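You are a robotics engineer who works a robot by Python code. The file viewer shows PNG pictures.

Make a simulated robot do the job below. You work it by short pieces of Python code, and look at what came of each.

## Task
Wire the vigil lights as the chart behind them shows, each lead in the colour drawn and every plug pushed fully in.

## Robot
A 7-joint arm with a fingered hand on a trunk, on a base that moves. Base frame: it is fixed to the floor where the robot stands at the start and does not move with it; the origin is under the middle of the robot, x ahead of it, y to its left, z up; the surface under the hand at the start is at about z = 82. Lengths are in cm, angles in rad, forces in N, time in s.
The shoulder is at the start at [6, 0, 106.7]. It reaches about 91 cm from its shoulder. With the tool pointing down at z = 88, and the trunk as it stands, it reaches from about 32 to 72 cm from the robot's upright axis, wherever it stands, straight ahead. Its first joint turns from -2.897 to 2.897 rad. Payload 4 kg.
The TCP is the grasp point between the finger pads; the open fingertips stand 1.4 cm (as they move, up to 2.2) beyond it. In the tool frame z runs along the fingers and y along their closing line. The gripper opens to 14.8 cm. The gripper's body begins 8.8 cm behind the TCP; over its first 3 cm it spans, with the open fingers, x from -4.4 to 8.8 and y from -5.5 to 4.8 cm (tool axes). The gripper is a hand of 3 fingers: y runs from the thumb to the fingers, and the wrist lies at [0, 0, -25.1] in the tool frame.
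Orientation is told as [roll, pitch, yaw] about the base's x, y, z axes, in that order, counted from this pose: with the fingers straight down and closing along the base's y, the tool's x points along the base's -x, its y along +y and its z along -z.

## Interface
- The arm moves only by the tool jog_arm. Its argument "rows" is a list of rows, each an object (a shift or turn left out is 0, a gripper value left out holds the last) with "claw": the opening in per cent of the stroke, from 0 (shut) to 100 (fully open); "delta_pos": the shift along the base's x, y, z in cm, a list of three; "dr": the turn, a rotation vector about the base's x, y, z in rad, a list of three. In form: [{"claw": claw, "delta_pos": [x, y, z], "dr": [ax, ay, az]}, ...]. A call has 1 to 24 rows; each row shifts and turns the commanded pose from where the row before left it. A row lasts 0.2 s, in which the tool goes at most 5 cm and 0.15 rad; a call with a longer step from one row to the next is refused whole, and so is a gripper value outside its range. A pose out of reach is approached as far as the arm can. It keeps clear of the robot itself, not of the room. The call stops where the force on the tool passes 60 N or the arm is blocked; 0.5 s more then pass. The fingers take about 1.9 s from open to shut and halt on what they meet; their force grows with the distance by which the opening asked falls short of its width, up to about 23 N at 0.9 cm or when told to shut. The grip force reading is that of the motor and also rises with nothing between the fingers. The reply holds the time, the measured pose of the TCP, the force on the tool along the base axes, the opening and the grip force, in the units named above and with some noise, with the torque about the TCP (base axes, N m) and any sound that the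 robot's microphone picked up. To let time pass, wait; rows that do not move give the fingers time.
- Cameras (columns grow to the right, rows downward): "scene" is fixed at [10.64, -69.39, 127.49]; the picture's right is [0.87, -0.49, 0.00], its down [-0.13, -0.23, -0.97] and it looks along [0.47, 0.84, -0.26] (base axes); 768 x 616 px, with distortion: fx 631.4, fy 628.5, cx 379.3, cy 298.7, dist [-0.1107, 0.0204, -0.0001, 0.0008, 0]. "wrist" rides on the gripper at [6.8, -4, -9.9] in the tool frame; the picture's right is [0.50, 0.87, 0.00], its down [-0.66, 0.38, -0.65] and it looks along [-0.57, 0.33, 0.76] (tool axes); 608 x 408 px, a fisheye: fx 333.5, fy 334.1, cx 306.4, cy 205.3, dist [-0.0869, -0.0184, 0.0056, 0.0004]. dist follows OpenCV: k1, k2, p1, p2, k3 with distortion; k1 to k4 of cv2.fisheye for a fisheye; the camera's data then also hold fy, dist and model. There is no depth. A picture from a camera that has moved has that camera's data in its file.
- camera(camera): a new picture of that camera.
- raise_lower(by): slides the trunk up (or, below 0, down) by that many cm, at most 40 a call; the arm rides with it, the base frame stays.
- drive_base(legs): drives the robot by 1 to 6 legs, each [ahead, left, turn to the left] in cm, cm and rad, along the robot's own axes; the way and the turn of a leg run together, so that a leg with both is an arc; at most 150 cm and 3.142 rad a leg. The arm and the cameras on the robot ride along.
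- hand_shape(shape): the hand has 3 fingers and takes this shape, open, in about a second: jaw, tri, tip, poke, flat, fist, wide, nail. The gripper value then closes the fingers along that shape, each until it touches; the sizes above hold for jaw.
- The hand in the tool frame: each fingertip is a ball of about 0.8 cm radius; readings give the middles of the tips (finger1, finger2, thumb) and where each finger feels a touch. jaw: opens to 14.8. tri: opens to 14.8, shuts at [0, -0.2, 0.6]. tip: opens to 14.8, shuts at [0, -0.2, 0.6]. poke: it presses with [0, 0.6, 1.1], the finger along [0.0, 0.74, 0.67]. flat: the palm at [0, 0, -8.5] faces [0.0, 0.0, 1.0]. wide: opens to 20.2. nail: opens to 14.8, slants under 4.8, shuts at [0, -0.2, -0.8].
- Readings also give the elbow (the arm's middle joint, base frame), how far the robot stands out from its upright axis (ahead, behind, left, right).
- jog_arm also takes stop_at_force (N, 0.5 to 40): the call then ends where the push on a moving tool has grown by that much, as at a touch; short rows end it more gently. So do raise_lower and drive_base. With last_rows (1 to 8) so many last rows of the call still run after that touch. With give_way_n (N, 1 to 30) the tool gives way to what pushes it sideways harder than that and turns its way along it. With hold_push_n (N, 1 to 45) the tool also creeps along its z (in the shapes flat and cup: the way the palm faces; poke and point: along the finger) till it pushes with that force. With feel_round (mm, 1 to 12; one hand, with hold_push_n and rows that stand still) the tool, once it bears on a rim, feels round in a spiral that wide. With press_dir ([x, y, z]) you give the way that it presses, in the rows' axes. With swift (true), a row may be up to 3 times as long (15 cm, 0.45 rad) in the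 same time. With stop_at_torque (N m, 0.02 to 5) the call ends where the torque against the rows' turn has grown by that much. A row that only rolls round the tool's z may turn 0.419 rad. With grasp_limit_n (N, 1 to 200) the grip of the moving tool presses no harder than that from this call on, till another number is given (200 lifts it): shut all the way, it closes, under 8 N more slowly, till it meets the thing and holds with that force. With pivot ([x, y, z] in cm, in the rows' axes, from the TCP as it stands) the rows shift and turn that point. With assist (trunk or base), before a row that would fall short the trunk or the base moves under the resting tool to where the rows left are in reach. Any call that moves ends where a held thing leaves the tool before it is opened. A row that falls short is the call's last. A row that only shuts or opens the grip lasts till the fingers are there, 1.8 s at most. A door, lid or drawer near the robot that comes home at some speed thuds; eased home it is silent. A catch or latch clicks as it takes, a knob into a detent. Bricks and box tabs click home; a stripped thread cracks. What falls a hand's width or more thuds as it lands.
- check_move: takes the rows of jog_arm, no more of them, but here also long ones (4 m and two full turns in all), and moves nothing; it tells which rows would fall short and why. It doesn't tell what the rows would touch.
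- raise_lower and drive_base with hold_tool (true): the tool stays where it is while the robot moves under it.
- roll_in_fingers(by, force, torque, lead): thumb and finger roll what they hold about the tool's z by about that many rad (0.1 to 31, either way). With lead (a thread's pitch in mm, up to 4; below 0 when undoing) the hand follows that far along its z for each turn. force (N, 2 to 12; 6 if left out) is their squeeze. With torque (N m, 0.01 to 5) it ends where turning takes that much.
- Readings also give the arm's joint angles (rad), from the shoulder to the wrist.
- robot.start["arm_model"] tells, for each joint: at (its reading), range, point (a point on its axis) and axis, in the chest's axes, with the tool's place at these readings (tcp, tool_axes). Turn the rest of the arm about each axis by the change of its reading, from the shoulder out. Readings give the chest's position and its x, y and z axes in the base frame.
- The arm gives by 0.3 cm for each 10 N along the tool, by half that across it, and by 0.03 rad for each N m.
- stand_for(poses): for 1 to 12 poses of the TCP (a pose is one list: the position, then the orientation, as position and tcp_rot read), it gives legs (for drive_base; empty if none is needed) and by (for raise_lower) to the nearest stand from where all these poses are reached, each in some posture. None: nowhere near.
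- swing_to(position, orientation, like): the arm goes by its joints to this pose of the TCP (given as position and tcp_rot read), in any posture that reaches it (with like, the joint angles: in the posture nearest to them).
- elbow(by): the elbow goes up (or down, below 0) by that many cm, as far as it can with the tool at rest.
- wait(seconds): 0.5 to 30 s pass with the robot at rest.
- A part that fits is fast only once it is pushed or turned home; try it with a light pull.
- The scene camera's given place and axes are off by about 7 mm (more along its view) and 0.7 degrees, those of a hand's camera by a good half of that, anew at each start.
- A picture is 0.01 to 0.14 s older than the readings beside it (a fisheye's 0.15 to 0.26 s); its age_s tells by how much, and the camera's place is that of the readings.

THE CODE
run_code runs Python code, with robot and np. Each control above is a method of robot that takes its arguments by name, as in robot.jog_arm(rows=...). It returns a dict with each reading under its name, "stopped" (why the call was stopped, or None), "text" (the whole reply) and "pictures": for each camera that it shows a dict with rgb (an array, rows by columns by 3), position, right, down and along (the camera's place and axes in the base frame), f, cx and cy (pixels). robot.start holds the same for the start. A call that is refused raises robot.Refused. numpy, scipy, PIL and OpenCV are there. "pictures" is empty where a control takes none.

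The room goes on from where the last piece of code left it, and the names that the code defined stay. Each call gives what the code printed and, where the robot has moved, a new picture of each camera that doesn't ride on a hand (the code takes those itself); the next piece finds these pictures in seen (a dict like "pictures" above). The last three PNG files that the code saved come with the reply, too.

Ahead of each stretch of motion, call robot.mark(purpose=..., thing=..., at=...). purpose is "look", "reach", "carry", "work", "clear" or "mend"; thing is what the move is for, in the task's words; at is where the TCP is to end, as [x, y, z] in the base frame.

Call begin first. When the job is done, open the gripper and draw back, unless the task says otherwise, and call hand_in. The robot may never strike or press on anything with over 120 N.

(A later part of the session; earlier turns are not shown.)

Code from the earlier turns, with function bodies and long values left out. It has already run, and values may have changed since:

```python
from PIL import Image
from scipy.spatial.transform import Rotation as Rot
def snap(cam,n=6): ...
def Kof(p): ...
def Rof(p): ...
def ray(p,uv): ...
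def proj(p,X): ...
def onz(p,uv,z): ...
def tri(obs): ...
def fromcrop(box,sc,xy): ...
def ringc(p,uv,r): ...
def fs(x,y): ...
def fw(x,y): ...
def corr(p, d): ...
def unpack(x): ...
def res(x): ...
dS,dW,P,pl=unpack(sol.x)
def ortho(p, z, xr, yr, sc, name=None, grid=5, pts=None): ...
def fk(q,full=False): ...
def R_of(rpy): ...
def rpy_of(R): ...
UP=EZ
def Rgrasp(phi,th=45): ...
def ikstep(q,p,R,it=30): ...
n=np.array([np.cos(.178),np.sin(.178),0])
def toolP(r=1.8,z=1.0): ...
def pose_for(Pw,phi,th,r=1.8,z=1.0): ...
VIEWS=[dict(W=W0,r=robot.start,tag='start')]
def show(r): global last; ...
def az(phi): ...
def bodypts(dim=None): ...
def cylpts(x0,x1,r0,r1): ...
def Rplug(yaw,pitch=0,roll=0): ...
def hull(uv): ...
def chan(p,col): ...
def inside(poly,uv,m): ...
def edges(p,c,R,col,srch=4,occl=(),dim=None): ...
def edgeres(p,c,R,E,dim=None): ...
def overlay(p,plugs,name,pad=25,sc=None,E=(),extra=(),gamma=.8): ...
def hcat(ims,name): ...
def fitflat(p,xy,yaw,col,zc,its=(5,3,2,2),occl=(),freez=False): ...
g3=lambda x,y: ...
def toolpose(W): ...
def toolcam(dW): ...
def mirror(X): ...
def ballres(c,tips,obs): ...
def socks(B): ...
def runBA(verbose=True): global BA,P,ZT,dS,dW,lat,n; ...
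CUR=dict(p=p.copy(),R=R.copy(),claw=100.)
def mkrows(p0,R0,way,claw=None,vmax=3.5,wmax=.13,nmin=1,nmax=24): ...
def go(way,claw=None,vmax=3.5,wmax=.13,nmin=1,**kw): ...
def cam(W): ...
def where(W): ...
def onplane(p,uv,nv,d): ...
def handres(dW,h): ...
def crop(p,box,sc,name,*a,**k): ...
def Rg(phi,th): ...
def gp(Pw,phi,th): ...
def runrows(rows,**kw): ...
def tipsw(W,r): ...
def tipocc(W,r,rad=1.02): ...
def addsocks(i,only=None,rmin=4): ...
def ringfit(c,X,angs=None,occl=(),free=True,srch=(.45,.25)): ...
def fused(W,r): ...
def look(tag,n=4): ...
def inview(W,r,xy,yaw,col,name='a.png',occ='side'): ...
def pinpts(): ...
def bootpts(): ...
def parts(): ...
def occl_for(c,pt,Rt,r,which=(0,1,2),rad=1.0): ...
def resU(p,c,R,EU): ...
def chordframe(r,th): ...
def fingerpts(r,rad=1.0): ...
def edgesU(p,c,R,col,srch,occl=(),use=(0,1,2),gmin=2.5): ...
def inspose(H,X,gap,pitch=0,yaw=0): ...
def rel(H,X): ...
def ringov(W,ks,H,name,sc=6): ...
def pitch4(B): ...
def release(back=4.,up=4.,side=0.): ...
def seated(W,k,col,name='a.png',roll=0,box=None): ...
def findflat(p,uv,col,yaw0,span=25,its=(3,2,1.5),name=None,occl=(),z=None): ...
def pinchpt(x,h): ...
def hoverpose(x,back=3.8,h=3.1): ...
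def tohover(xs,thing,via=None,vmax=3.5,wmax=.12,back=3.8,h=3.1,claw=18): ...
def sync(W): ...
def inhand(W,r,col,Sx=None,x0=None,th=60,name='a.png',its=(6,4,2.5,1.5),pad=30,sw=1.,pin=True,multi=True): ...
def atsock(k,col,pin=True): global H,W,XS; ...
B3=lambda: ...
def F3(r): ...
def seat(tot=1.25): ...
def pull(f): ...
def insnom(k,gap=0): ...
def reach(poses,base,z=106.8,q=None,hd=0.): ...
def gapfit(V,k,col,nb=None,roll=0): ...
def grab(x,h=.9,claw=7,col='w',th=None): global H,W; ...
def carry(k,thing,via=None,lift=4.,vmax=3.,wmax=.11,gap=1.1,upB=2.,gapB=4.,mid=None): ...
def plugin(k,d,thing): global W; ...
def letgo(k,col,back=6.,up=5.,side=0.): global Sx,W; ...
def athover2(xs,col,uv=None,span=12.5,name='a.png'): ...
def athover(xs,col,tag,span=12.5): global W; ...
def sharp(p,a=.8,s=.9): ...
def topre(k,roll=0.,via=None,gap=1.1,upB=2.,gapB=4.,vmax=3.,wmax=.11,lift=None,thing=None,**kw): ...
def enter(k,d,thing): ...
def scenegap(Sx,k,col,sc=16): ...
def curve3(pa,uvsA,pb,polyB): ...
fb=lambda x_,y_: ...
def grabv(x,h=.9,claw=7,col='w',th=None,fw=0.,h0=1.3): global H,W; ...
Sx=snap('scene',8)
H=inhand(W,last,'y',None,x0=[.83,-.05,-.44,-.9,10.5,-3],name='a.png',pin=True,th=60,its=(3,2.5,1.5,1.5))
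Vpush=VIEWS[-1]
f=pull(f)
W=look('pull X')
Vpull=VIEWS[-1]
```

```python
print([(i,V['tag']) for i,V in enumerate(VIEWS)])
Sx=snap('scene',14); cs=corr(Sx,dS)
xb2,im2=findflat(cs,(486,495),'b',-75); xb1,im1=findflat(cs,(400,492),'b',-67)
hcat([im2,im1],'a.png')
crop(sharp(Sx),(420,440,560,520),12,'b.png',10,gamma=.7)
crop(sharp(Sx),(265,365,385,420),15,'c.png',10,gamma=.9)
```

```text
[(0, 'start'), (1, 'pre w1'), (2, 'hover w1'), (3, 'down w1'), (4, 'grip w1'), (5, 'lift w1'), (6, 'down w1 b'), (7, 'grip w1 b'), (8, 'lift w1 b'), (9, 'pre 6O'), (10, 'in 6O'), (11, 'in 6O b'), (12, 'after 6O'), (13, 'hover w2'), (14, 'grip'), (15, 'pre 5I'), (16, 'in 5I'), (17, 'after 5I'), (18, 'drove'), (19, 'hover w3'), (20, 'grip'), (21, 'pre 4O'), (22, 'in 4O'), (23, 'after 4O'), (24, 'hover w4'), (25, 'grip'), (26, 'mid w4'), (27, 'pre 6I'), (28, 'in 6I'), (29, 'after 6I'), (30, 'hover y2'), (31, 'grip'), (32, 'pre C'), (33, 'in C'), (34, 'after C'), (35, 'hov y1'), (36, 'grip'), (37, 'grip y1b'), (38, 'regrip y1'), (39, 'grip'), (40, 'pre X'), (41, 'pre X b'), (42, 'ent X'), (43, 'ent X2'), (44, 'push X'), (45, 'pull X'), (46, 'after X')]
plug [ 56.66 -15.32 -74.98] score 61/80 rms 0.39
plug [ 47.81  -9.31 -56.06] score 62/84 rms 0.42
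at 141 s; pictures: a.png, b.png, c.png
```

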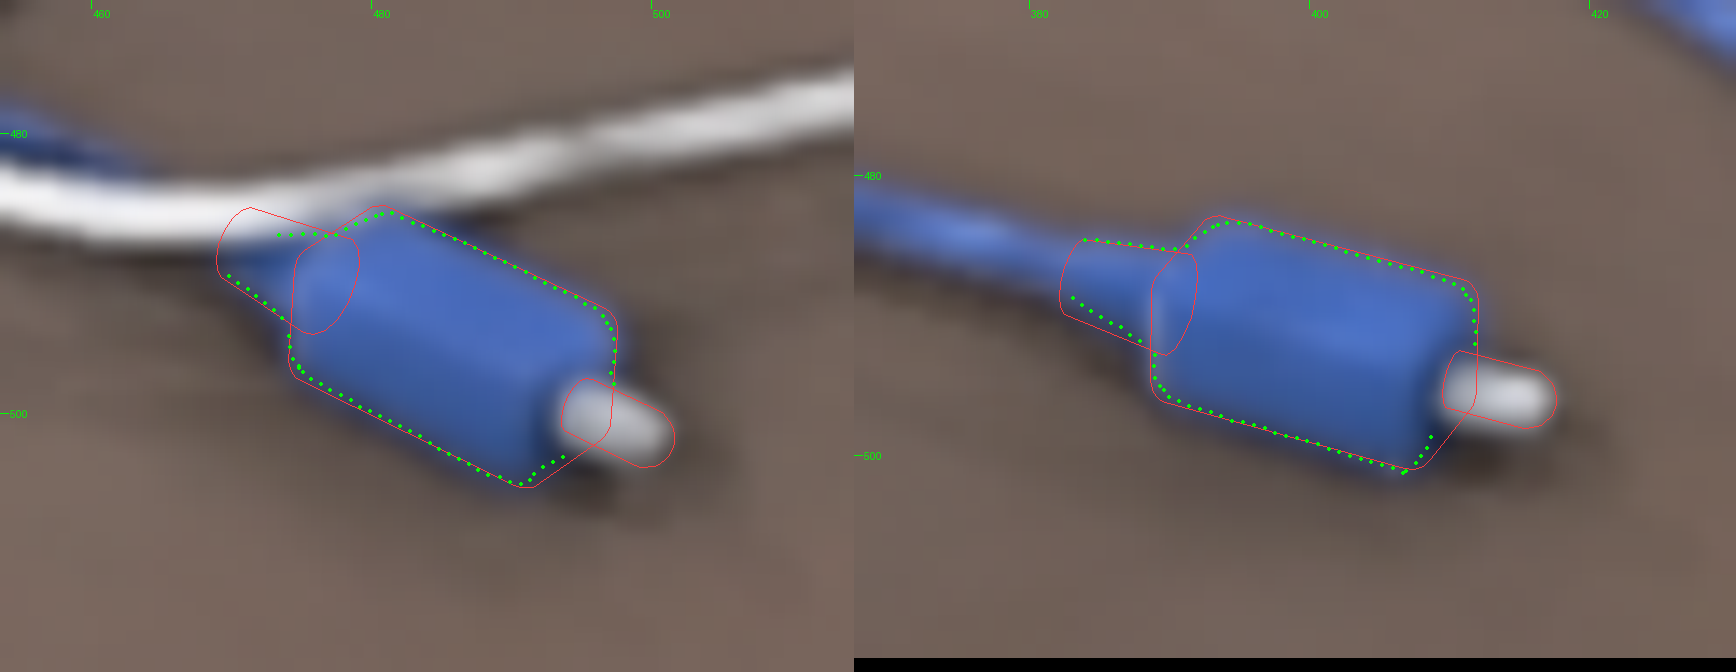

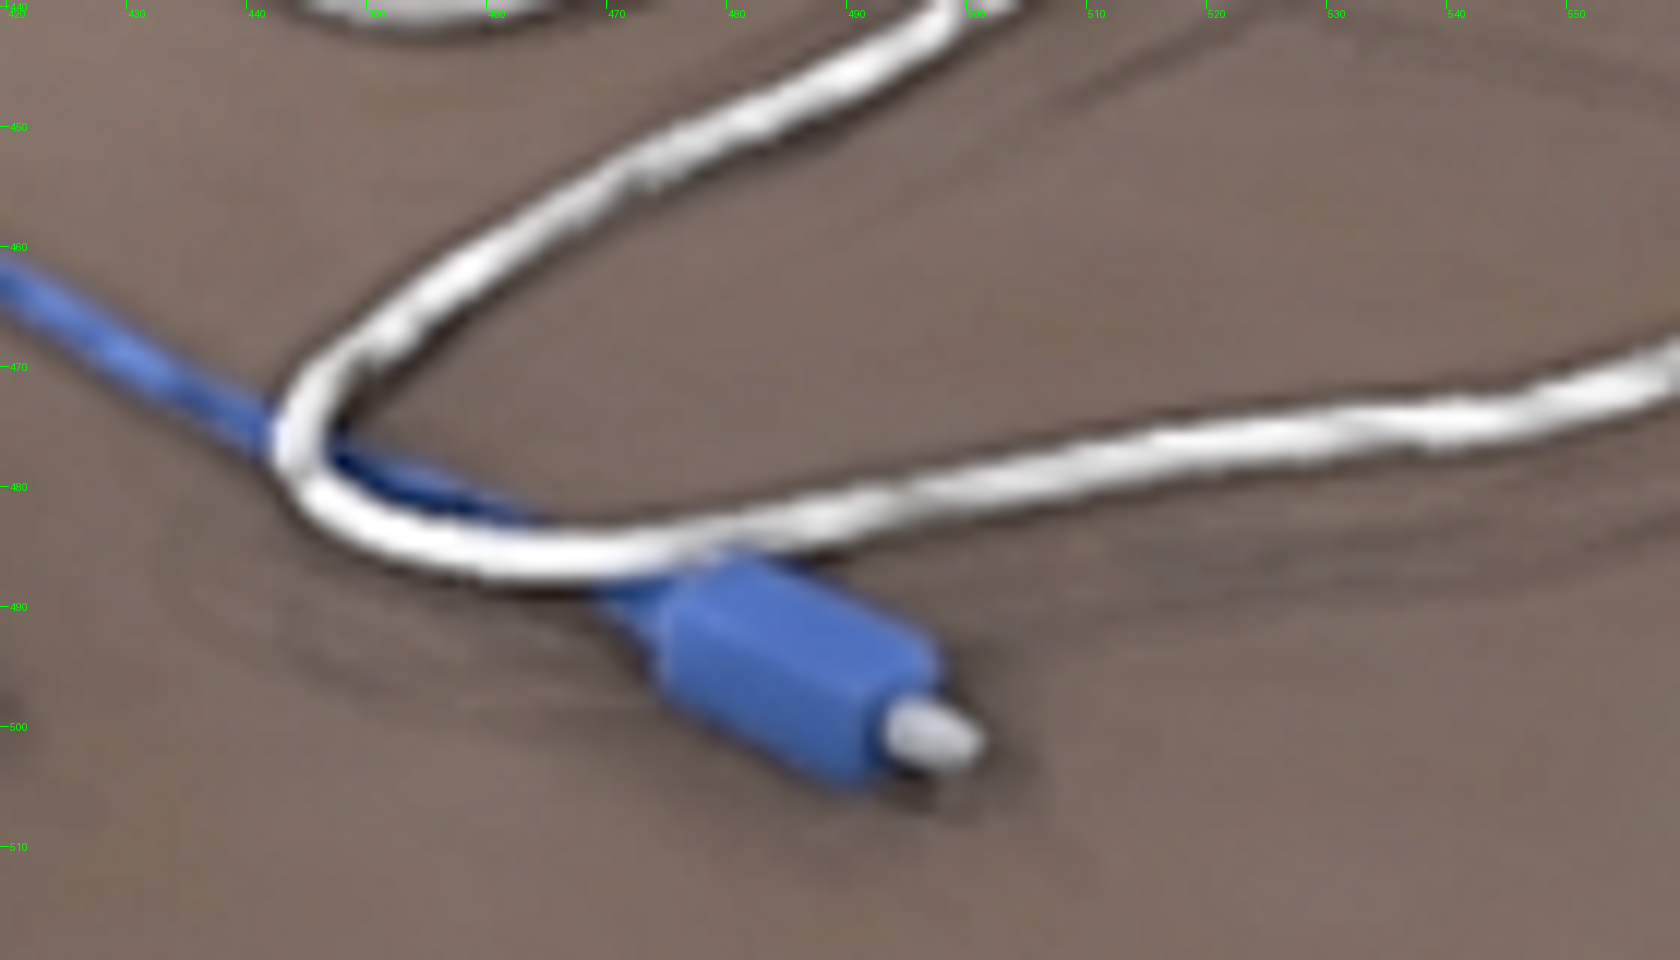

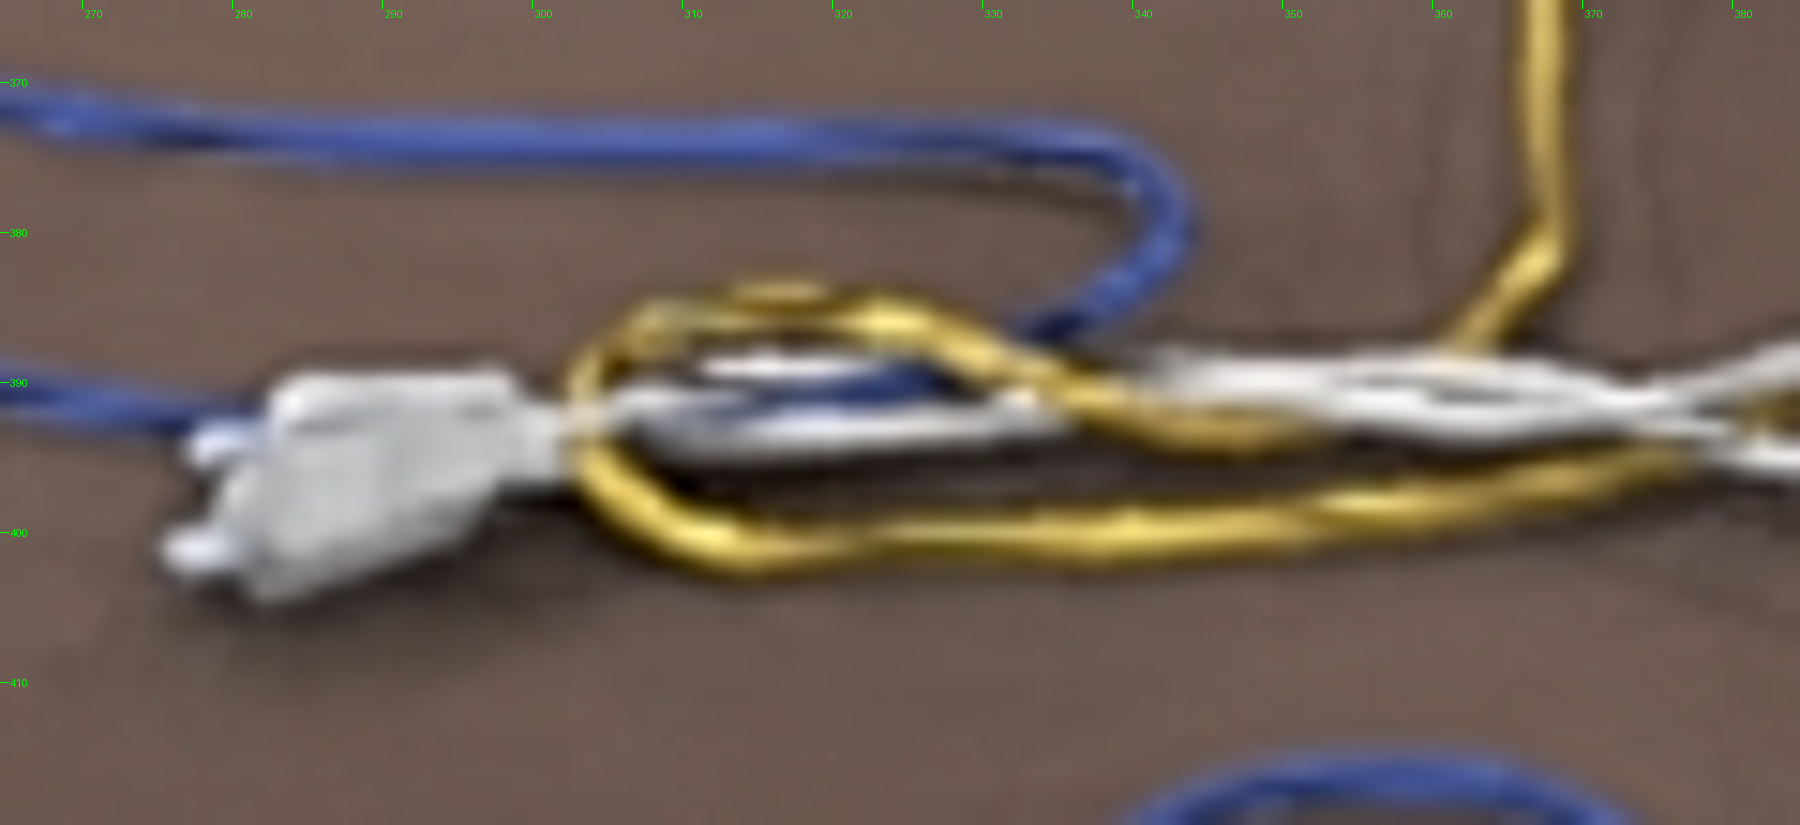

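```python
xs=xb2.copy()
reach([('hov',hoverpose(xs,3.0,3.8)),('grip',gp(pinchpt(xs,.9),xs[2],57)),('mid',gp([53,8,97],-25,57)),('D',insnom('D'))],[-0.69,9.03])
TH=57
r=tohover(xs,'right blue lead, first plug',via=[gp([59,2,92.5],-35,57)],h=3.8,back=3.0)
x=athover(xs,'b','hov b2')
```

```text
hov   [ 0.02  0.83  0.03  1.86  1.58 -1.01  0.52] 
  grip  [ 0.09  0.89  0.02  1.8   1.55 -0.93  0.5 ] 
  mid   [-0.1   0.24  0.18  2.42  1.06 -0.71  0.52] 
  D     [-0.12  0.91  0.28  1.71  0.39 -0.56  0.57] 
t 143.8 stop None pos [55.74, -11.84, 86.61] rot [0.642, 0.81, 2.635] F [0.6, 0.5, 0.5] T [-0.03, -0.02, 0.01] w 2.77 g 0.1
   tips [[1.83, 0.98, 0.48], [-1.84, 1.13, 0.6], [0.01, -2.21, 0.54]] q [0.058, 0.799, 0.052, 1.855, 1.62, -0.963, 0.457]
    {"joints allow a turn about the tool's z of": [2.443, -3.316]}
tool(cam) [ 55.8  -11.83  86.72] minus cmd [ 0.08  0.   -0.11] minus reading [0.06 0.01 0.11] rot err [ 0.66  0.06 -0.09]
plug [ 56.62 -15.15 -74.79] score 44/63 rms 0.48
at 144 s; pictures: scene, a.png
```

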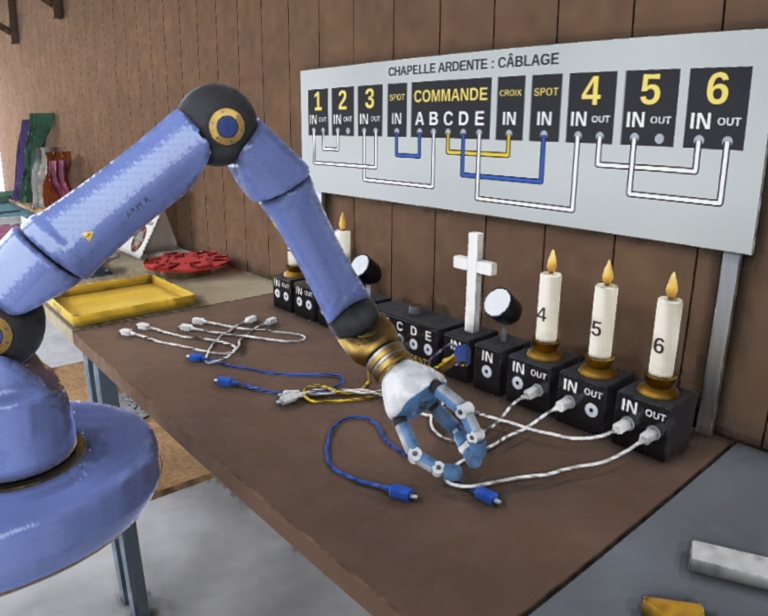

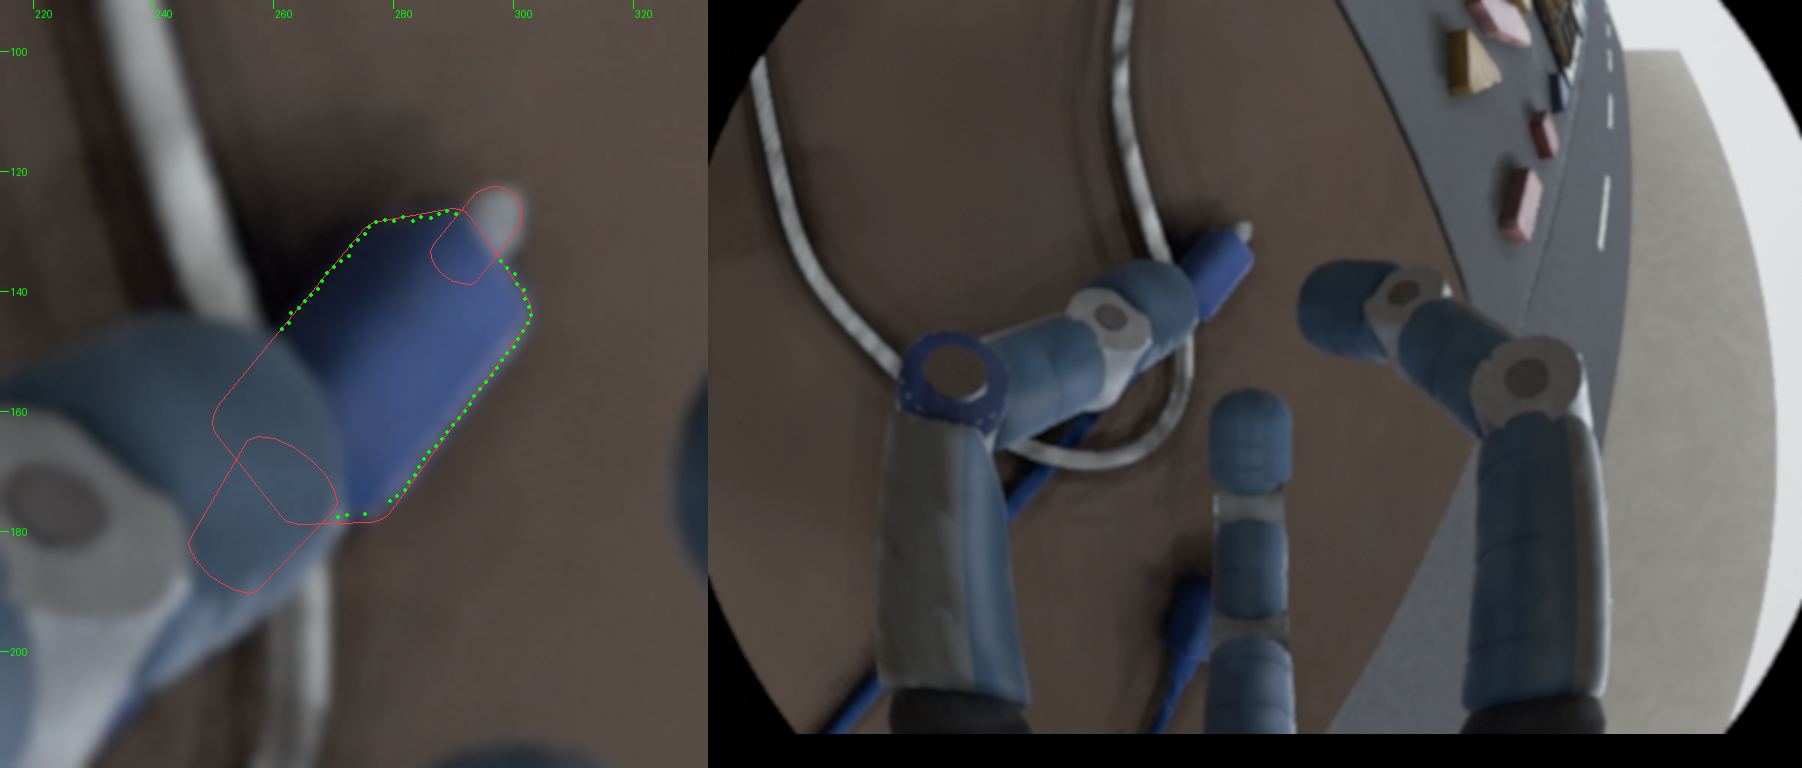

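```python
c=cam(W)
def w2(u,v): return ((u-708)/1.8,v/1.8)
ptsW=[w2(1122,30),w2(1122,110),w2(1133,180),w2(1155,250),w2(1184,360),w2(1178,410),w2(1150,448),w2(1100,461),w2(1040,450)]
poly=[(560,471.3),(545,474),(520,476.5),(500,479.7),(485,483),(475,484.8),(465,485.8),(455,484.8),(448,482),(444.5,477),(445.5,473),(450,468),(460,461)]
C3=curve3(c,ptsW,cs,poly)
a=az(x[2]); l=az(x[2]+90)
print(np.c_[(C3-np.r_[x[:2],ZT])@a,(C3-np.r_[x[:2],ZT])@l,C3[:,2]-ZT])
```

```text
[ 64.32 -15.38   1.18] miss 0.00
[ 62.02 -14.39   1.05] miss 0.02
[ 60.1  -13.84   1.02] miss 0.03
[ 58.16 -13.55   1.06] miss 0.01
[ 55.19 -12.84   1.17] miss 0.01
[ 55.32 -10.72   3.25] miss 0.01
[ 54.49 -10.14   2.23] miss 0.00
[54.47 -9.4   0.88] miss 0.13
[55.56 -8.25  0.54] miss 0.00
[[ 2.24  7.36  1.18]
 [ 0.68  5.4   1.05]
 [-0.35  3.7   1.02]
 [-1.14  1.9   1.06]
 [-2.6  -0.77  1.17]
 [-4.62 -0.09  3.25]
 [-5.4  -0.74  2.23]
 [-6.12 -0.57  0.88]
 [-6.94  0.79  0.54]]
at 144 s; pictures: none, as the robot has not moved
```

```python
def grabb(x,h=.85,claw=7,col='w',th=None,fw0=.7,fw=0.,h0=1.5,lo=0.):
    global W,H
    sync(W); th=th or TH; a=az(x[2]); l=az(x[2]+90)
    rows=mkrows(CUR['p'],CUR['R'],[gp(pinchpt(x,h+h0)+a*fw0+l*lo,x[2],th),gp(pinchpt(x,h+.25)+a*fw0+l*lo,x[2],th)],claw=17,vmax=1.1,wmax=.05)
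    e=a*(fw-fw0)-l*lo
    rows+=[dict(delta_pos=(e*.5-UP*.13).tolist()),dict(delta_pos=(e*.5-UP*.12).tolist(),claw=14),dict(),dict(claw=claw),dict(),dict(),dict(),dict()]
    r=runrows(rows)
    W=look('grip'); where(W)
    H=inhand(W,last,col,None,th=th,pin=False); gripinfo()
    return r
def gripinfo():
    pt,Rt=toolpose(W); print('plug',H['cw']-[0,0,ZT],Rot.from_matrix(H['Rw']).as_euler('ZYX',degrees=True))
    for nm,t,c_ in zip(('f1','f2','th'),last['fingertips'],last.get('touch') or [None]*3):
        print('  ',nm,'tip in plug',H['Rw'].T@(pt+Rt@np.array(t)-H['cw']),'touch',None if c_ is None else H['Rw'].T@(pt+Rt@np.array(c_)-H['cw']))
r=grabb(x,col='b',th=58,fw0=.7,fw=.05)
Image.fromarray(W['rgb']).resize((1216,816),Image.BICUBIC).save('b.png')
```

```text
t 146.8 stop None pos [56.41, -14.49, 83.93] rot [0.684, 0.831, 2.666] F [-0.1, -0.4, 1.1] T [-0.02, 0.0, 0.01] w 1.53 g 8.8
   tips [[0.45, 0.13, -0.03], [-0.78, 0.78, 0.4], [-0.02, -1.32, 0.49]] q [0.072, 0.897, 0.009, 1.803, 1.539, -0.948, 0.524]
    {'mean force': [0.63, -0.13, 0.67], 'touch': [[-0.11, 0.31, 0.64], [-0.64, 0.44, 0.3], [-0.23, -1.0, 0.48]], "joints allow a turn about the tool's z of": [2.443, -3.491]}
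tool(cam) [ 56.45 -14.58  83.91] minus cmd [-0.01  0.01  0.03] minus reading [ 0.04 -0.09 -0.02] rot err [-0.5  -0.13 -0.42]
inhand [ 0.47 -0.   -0.55  0.92 -1.76 -0.28] sd [0.06 0.05 0.12 1.54 4.13 2.84] n [[27, 22]] score 36 rms 0.36
plug [ 56.57 -15.17   0.73] [-71.29   1.95 -10.11]
   f1 tip in plug [-0.44 -0.11  1.59] touch [-0.08 -0.44  0.84]
   f2 tip in plug [-0.51 -1.11  0.53] touch [-0.59 -0.75  0.61]
   th tip in plug [-0.47  1.12  0.55] touch [-0.52  0.75  0.46]
at 148 s; pictures: scene, a.png, b.png
```

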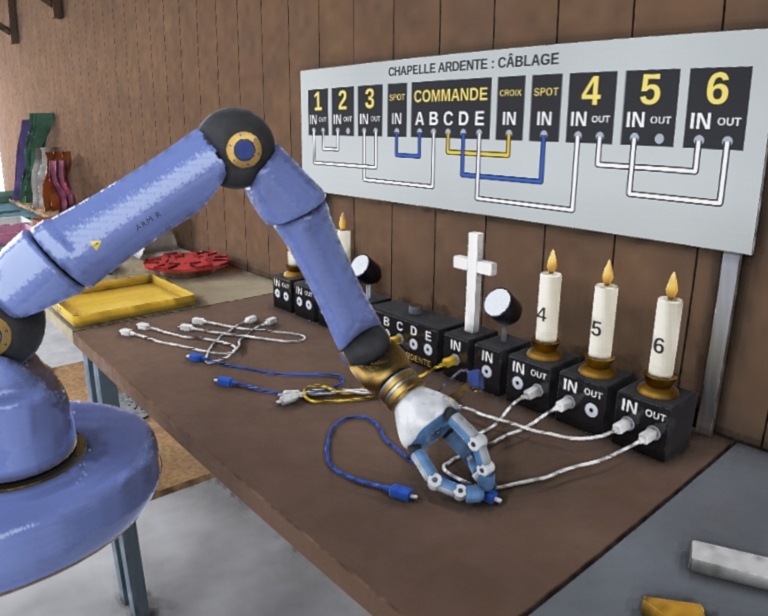

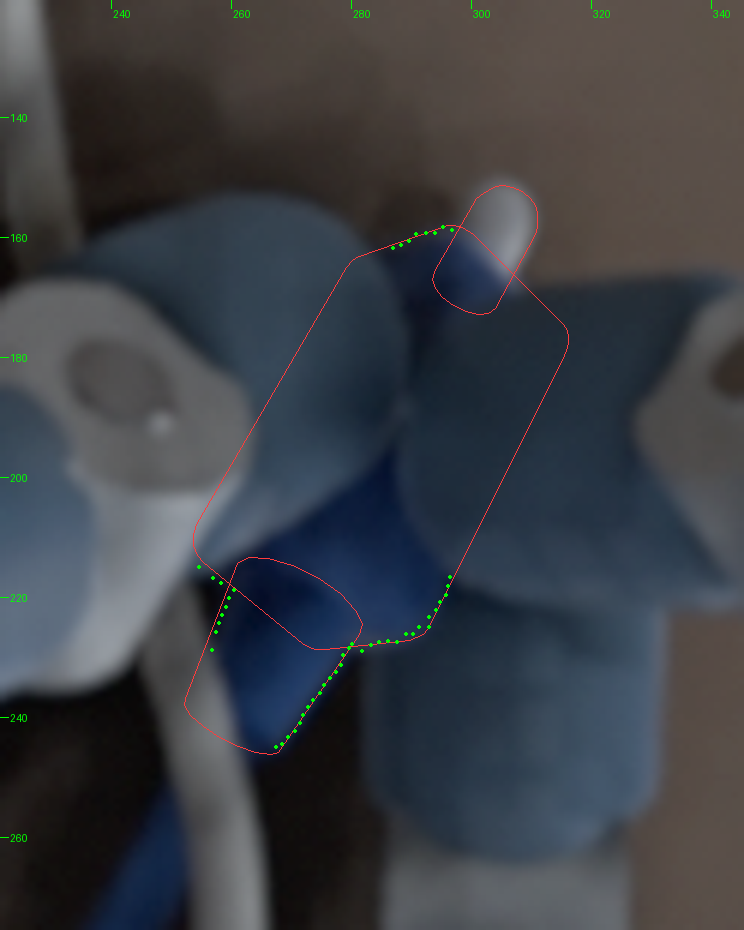

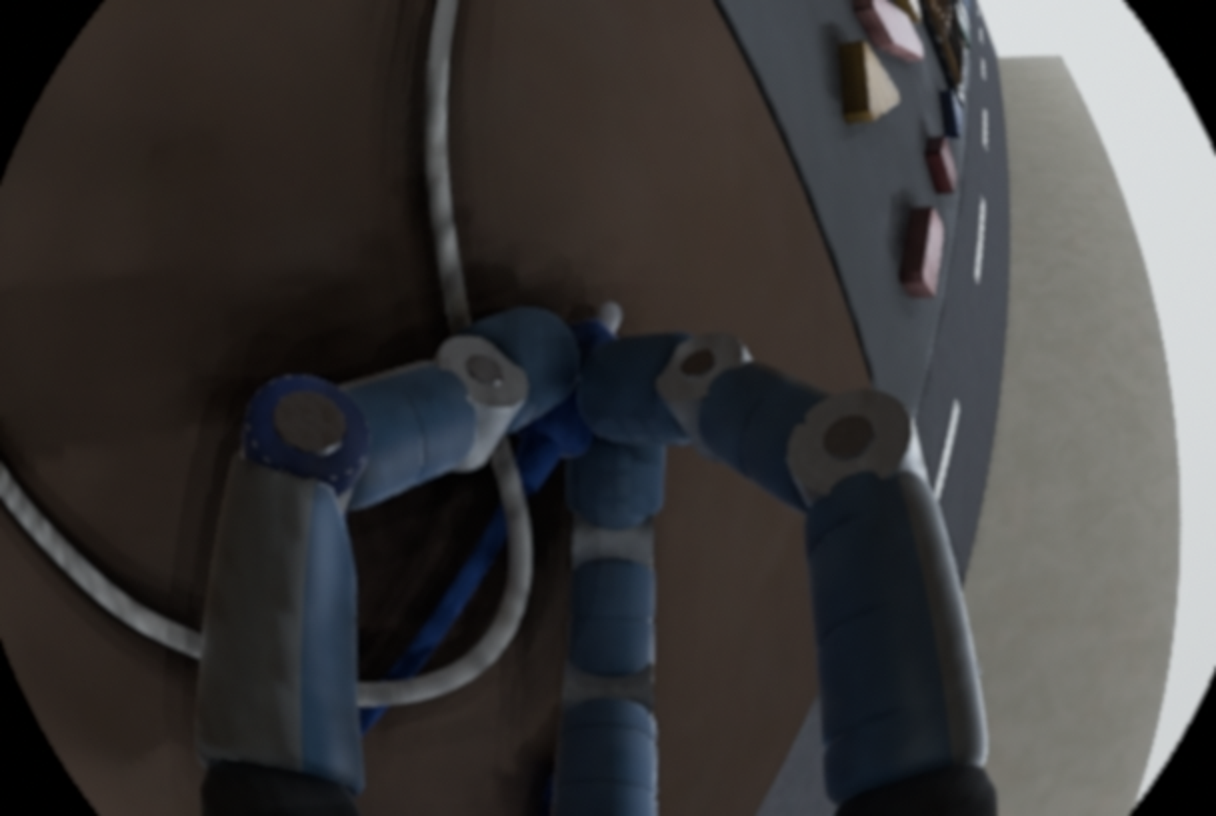

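```python
for i,col in [(7,'w'),(9,'w'),(14,'w'),(15,'w'),(20,'w'),(21,'w'),(25,'w'),(26,'w'),(27,'w'),(31,'y'),(32,'y')]:
    V=VIEWS[i]; print(V['tag'],V['r']['grasp_force'],V['r']['width'],end=' '); h=inhand(V['W'],V['r'],col,None,th=60,pin=True,name=None)
Sx=snap('scene',8); W=look('grip b2',8)
H=inhand(W,last,'b',Sx,th=58,pin=True,x0=H['x']); gripinfo()
crop(sharp(Sx),(430,440,530,520),12,'b.png',10,gamma=.8)
```

```text
grip w1 b 10.0 1.57 inhand [ 0.44 -0.   -0.12  2.32 -5.39 -6.02] sd [0.05 0.05 0.07 1.21 1.54 3.77] n [[32, 27, 14]] score 53 rms 0.40
pre 6O 12.0 1.53 inhand [ 0.51  0.   -0.29  2.02 -1.13 -1.59] sd [0.05 0.04 0.06 1.14 1.42 3.32] n [[22, 27, 19]] score 52 rms 0.29
grip 9.3 1.51 inhand [ 0.9  -0.01 -0.22  1.01 -3.08 -6.45] sd [0.05 0.05 0.07 1.39 1.9  3.5 ] n [[31, 26, 3]] score 49 rms 0.35
pre 5I 12.1 1.51 inhand [ 0.86 -0.05 -0.34 -1.97 -1.44 -1.27] sd [0.05 0.04 0.05 1.18 1.58 2.58] n [[26, 24, 17]] score 52 rms 0.32
grip 16.0 1.85 inhand [ 0.64  0.03 -0.3   4.01 -5.55 -0.72] sd [0.05 0.04 0.06 1.02 1.4  2.47] n [[28, 25, 17]] score 51 rms 0.34
pre 4O 21.5 1.86 inhand [ 0.68  0.01 -0.49  1.16 -5.58 -0.42] sd [0.05 0.04 0.07 0.98 1.37 2.47] n [[22, 21, 16]] score 46 rms 0.30
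grip 16.0 1.92 inhand [ 0.82 -0.02 -0.52 -1.41 -1.21  0.63] sd [0.05 0.04 0.07 1.24 1.75 2.5 ] n [[26, 26, 11]] score 48 rms 0.35
mid w4 11.6 1.76 inhand [ 0.9  -0.   -0.38 -0.13  3.15  0.36] sd [0.05 0.04 0.06 0.96 1.53 2.45] n [[24, 23, 20]] score 49 rms 0.32
pre 6I 12.2 1.87 inhand [ 0.93 -0.07 -0.42 -4.76  5.66  0.47] sd [0.05 0.04 0.06 0.99 1.73 2.43] n [[25, 20, 20]] score 45 rms 0.46
grip 11.6 1.87 inhand [ 0.66 -0.02 -0.33 -0.59 -2.21 -0.51] sd [0.05 0.04 0.07 0.91 1.39 2.28] n [[28, 27, 16]] score 56 rms 0.28
pre C 12.2 1.87 inhand [ 0.74 -0.01 -0.39  0.29  0.41 -1.76] sd [0.05 0.04 0.06 1.1  1.25 3.24] n [[23, 22, 18]] score 43 rms 0.34
inhand [ 0.56  0.03 -0.55  2.79  1.01 -1.1 ] sd [0.04 0.03 0.05 0.56 0.76 2.42] n [[24, 21, 16], [27, 0, 17]] score 75 rms 0.37
plug [ 56.63 -15.25   0.74] [-68.97  -0.47 -10.91]
   f1 tip in plug [-0.45 -0.14  1.6 ] touch [-0.14 -0.47  0.83]
   f2 tip in plug [-0.6  -1.12  0.54] touch [-0.67 -0.76  0.62]
   th tip in plug [-0.49  1.11  0.58] touch [-0.56  0.74  0.49]
at 149 s; pictures: a.png, b.png
```

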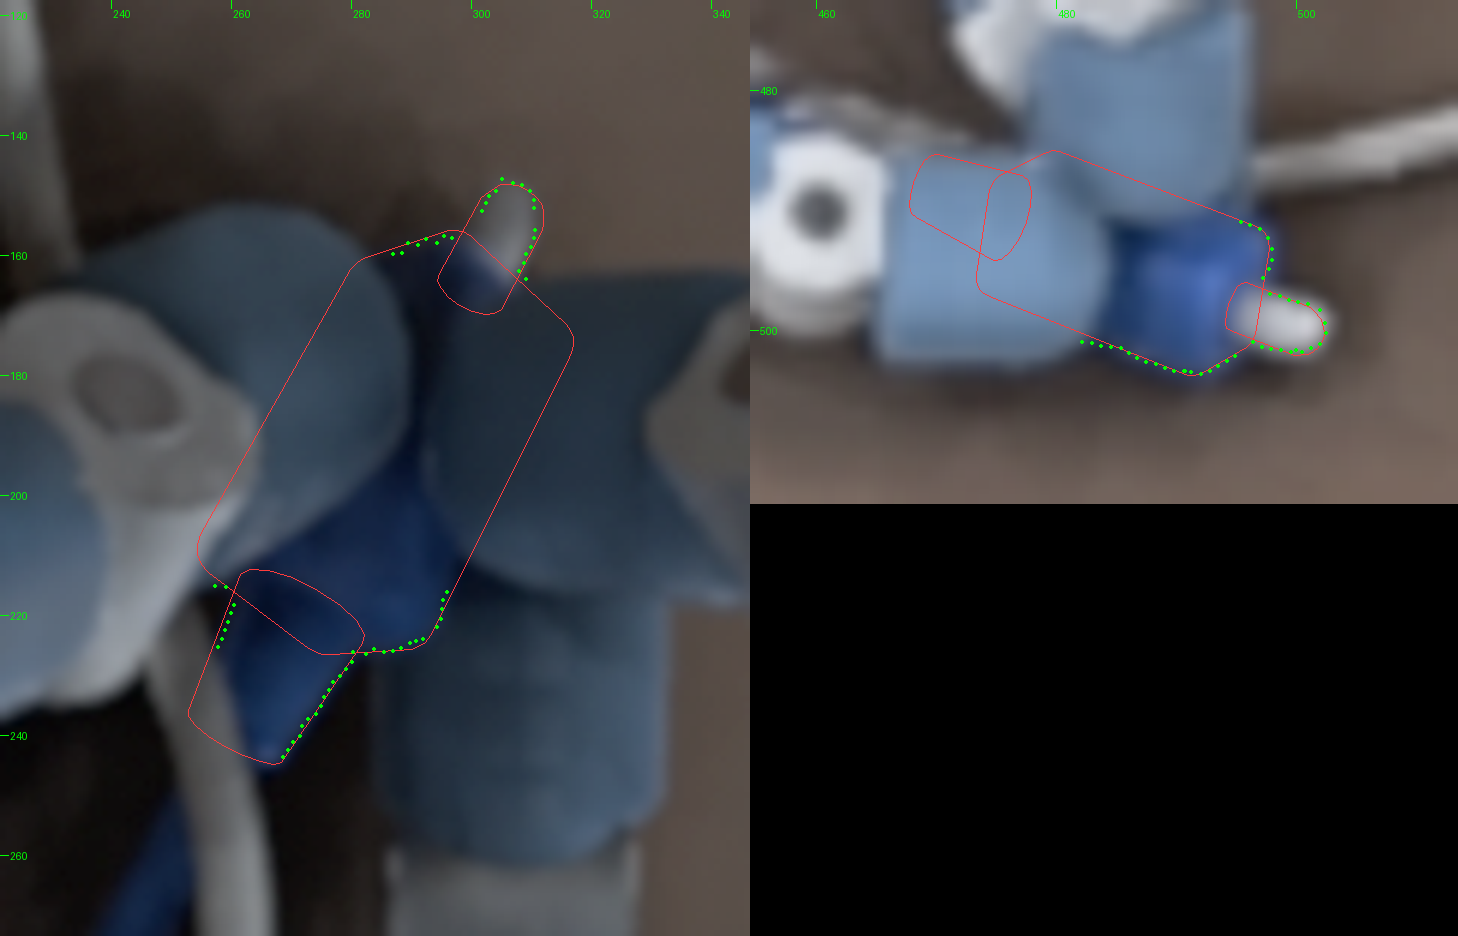

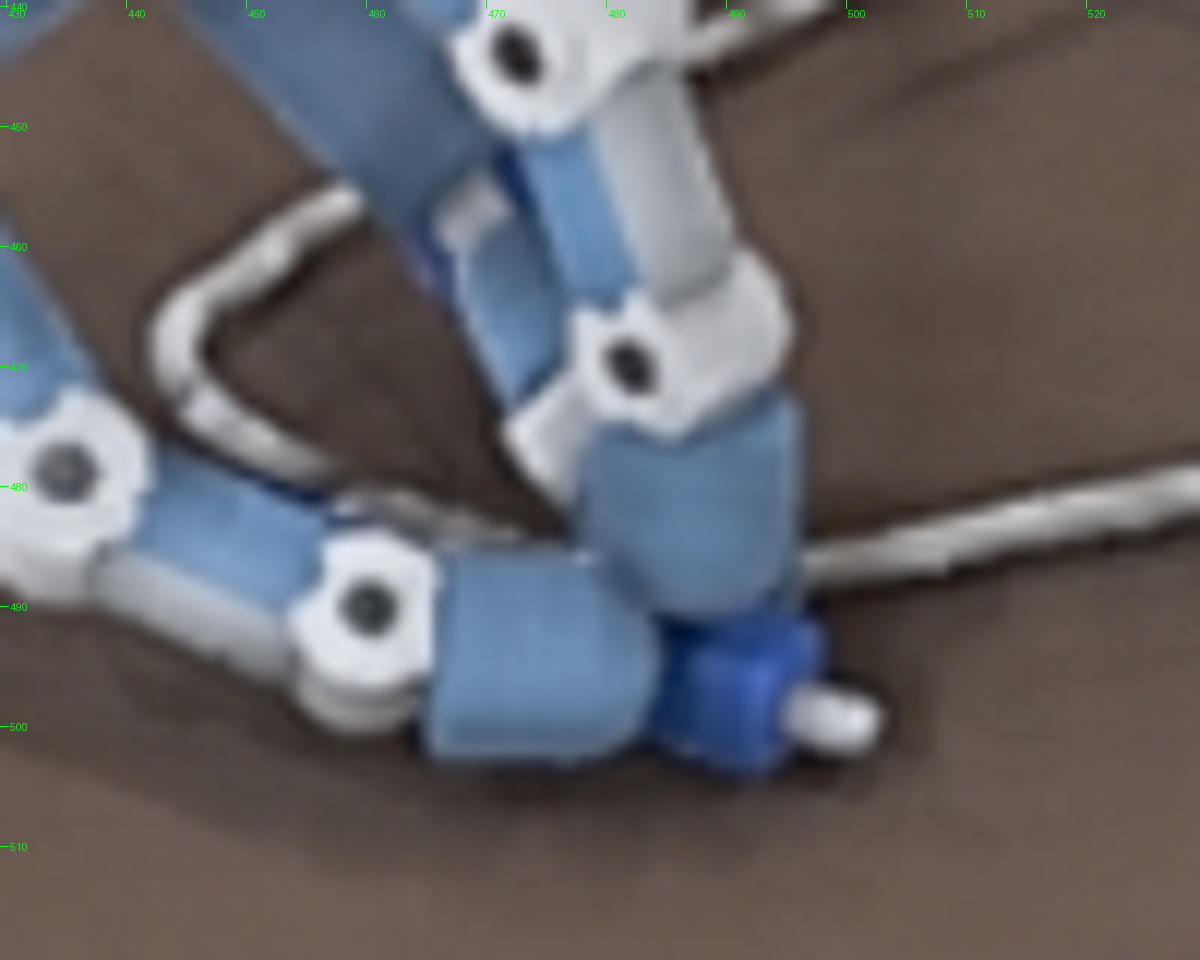

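```python
def rotabout(p,R,c,rv): 
    Q=Rot.from_rotvec(rv).as_matrix(); return c+Q@(p-c),Q@R
def step(p0,R0,p1,R1,**k): return dict(delta_pos=(p1-p0).tolist(),dr=Rot.from_matrix(R1@R0.T).as_rotvec().tolist(),**k)
pA,RA=inspose(H,P['D'],1.1)
robot.mark(purpose='carry',thing='right blue lead, first plug to socket D',at=(pA+n*2.05).tolist())
ax=H['Rw'][:,0]; cc=H['cw']+UP*.5
p1,R1=rotabout(CUR['p'],CUR['R'],cc,ax*np.radians(4.5)); p1=p1-UP*.22
p2,R2=rotabout(CUR['p'],CUR['R'],cc,ax*np.radians(9)); p2=p2-UP*.45
rows=[step(CUR['p'],CUR['R'],p1,R1),step(p1,R1,p2,R2),dict(),dict(delta_pos=[0,0,.55]),dict(delta_pos=[-.3,-.15,.8])]
p3=p2+[-.3,-.15,1.35]
Rz=Rot.from_euler('z',8,degrees=True).as_matrix()
rows+=mkrows(p3,R2,[(p3+[-2.5,-.6,1.4],R2),(p3+[-6,-.3,2.6],Rz@R2)],vmax=1.6)
r=runrows(rows)
W=look('lift b2'); where(W); H=inhand(W,last,'b',None,th=58,pin=True,x0=H['x']); gripinfo()
Image.fromarray(W['rgb']).resize((1216,816),Image.BICUBIC).save('b.png')
```

```text
t 151.6 stop None pos [50.06, -15.15, 87.53] rot [0.483, 0.927, 2.653] F [-0.3, 0.2, -0.2] T [0.0, 0.01, -0.02] w 0.95 g 0.7
   tips [[1.05, 0.52, 0.38], [-1.12, 0.82, 0.6], [0.02, -1.53, 0.68]] q [0.126, 0.649, -0.037, 2.241, 1.063, -0.853, 0.99]
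    {'touch': [None, [-0.82, 0.37, 0.67], [-0.32, -1.03, 0.66]], "joints allow a turn about the tool's z of": [3.142, -6.283]}
tool(cam) [ 50.06 -15.08  87.41] minus cmd [-0.01 -0.    0.02] minus reading [-0.    0.07 -0.12] rot err [-0.19 -0.31 -0.25]
inhand [ 0.6  -0.01 -0.55 -0.53 -3.92  0.96] sd [0.05 0.05 0.09 1.38 3.29 3.25] n [[37, 17, 2]] score 37 rms 0.40
plug [ 50.57 -15.71   3.98] [-66.41   4.5    5.72]
   f1 tip in plug [-0.   -0.05  2.24] touch None
   f2 tip in plug [-0.62 -1.3   0.53] touch [-0.54 -0.76  0.56]
   th tip in plug [-0.65  1.32  0.49] touch [-0.68  0.72  0.42]
at 152 s; pictures: scene, a.png, b.png
```

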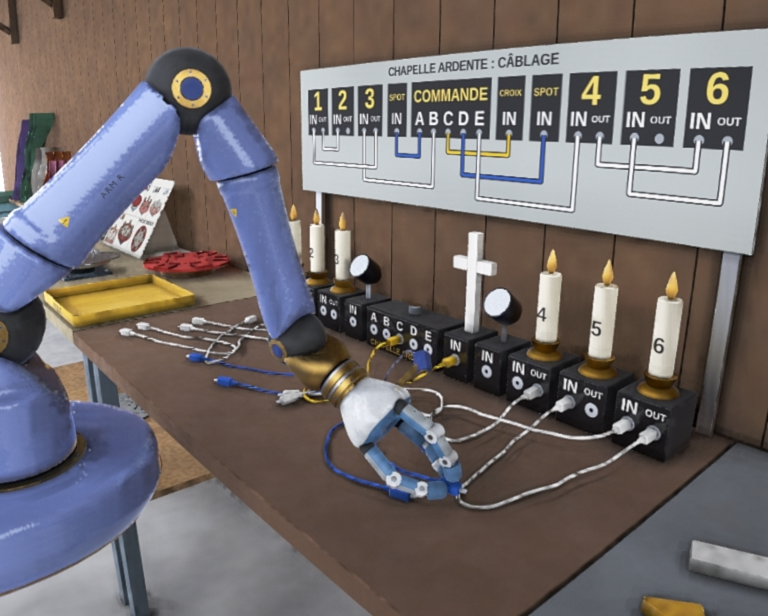

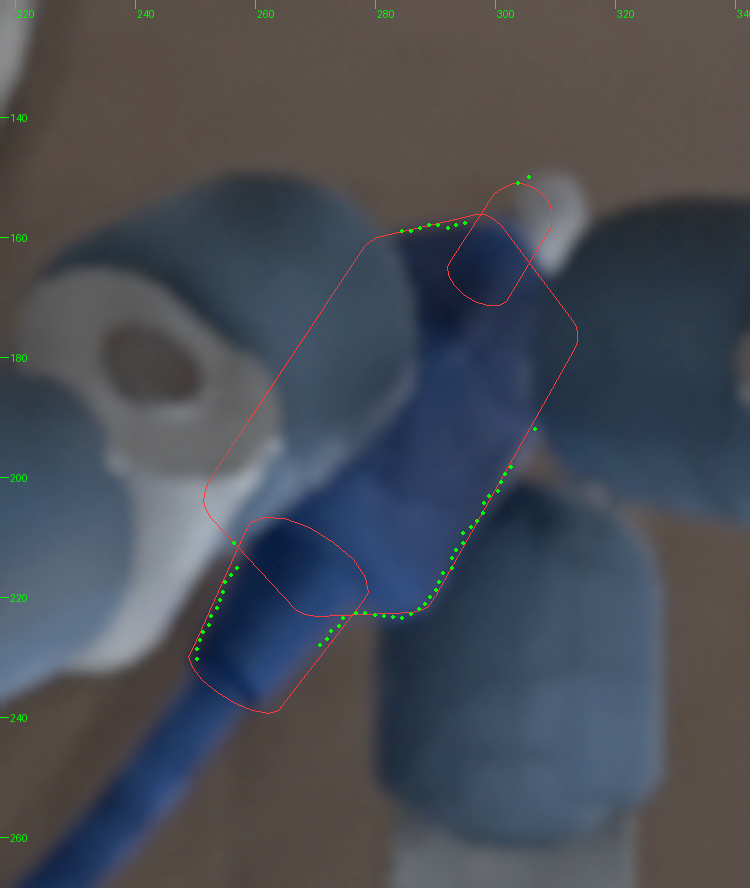

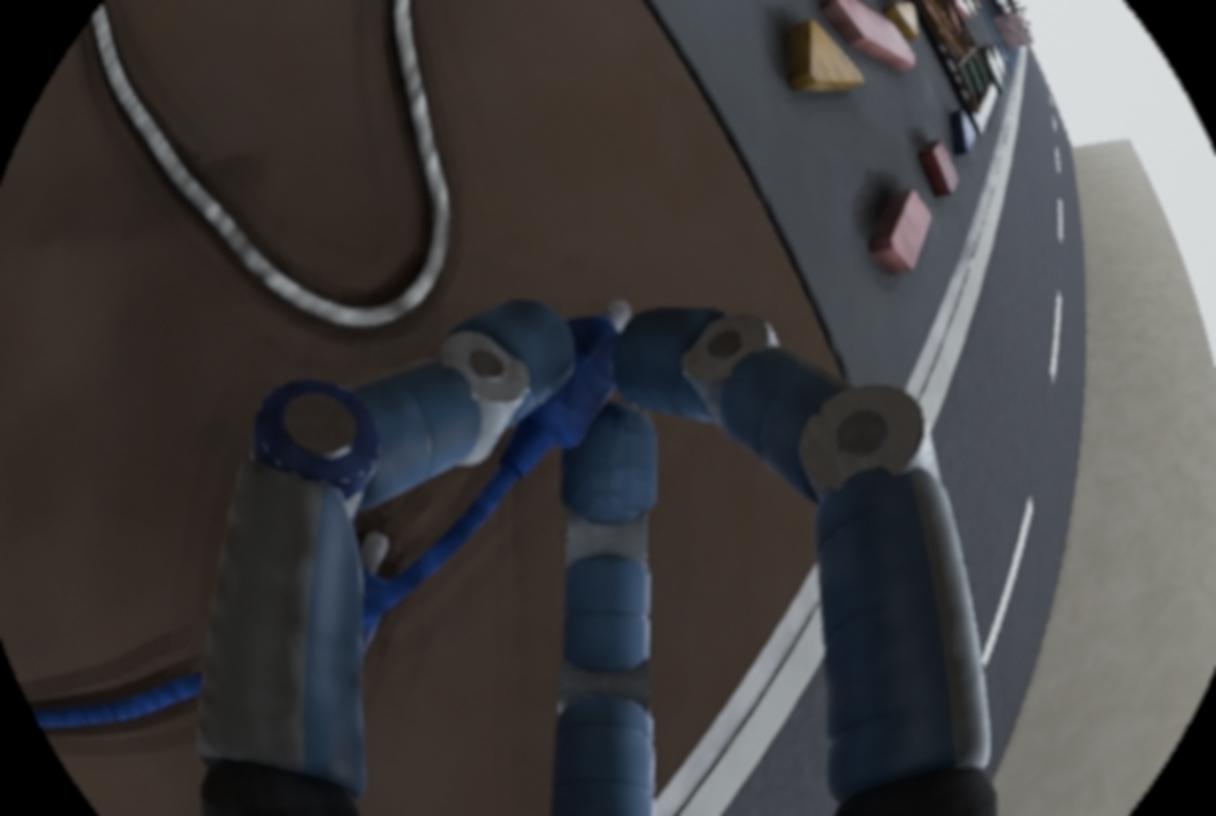

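```python
r=runrows([dict(claw=4.2),dict(),dict()])
W=look('lift b2 firm',2); H=inhand(W,last,'b',None,th=58,pin=True,x0=[.6,0,-.45,0,2,0]); gripinfo()
```

```text
t 152.8 stop None pos [50.07, -15.17, 87.5] rot [0.483, 0.927, 2.653] F [0.1, 0.0, -0.4] T [-0.03, 0.01, -0.03] w 0.89 g 4.2
   tips [[0.52, 0.3, 0.29], [-0.87, 0.89, 0.56], [-0.06, -1.35, 0.59]] q [0.126, 0.651, -0.037, 2.239, 1.065, -0.852, 0.99]
    {'mean force': [0.25, -0.04, -0.17], 'touch': [[-0.16, 0.09, 0.59], [-0.74, 0.21, 0.64], [-0.18, -1.04, 0.61]], "joints allow a turn about the tool's z of": [3.142, -6.283]}
inhand [ 0.66 -0.05 -0.53 -3.23 -0.89 -0.37] sd [0.06 0.05 0.09 1.36 2.11 2.65] n [[23, 28, 9]] score 34 rms 0.50
plug [ 50.48 -15.84   4.12] [-65.42   1.49  -0.18]
   f1 tip in plug [-0.34 -0.14  1.62] touch [-0.44 -0.17  0.85]
   f2 tip in plug [-0.6  -1.18  0.52] touch [-0.63 -0.49  0.39]
   th tip in plug [-0.73  1.2   0.53] touch [-0.7   0.87  0.51]
at 153 s; pictures: scene, a.png
```

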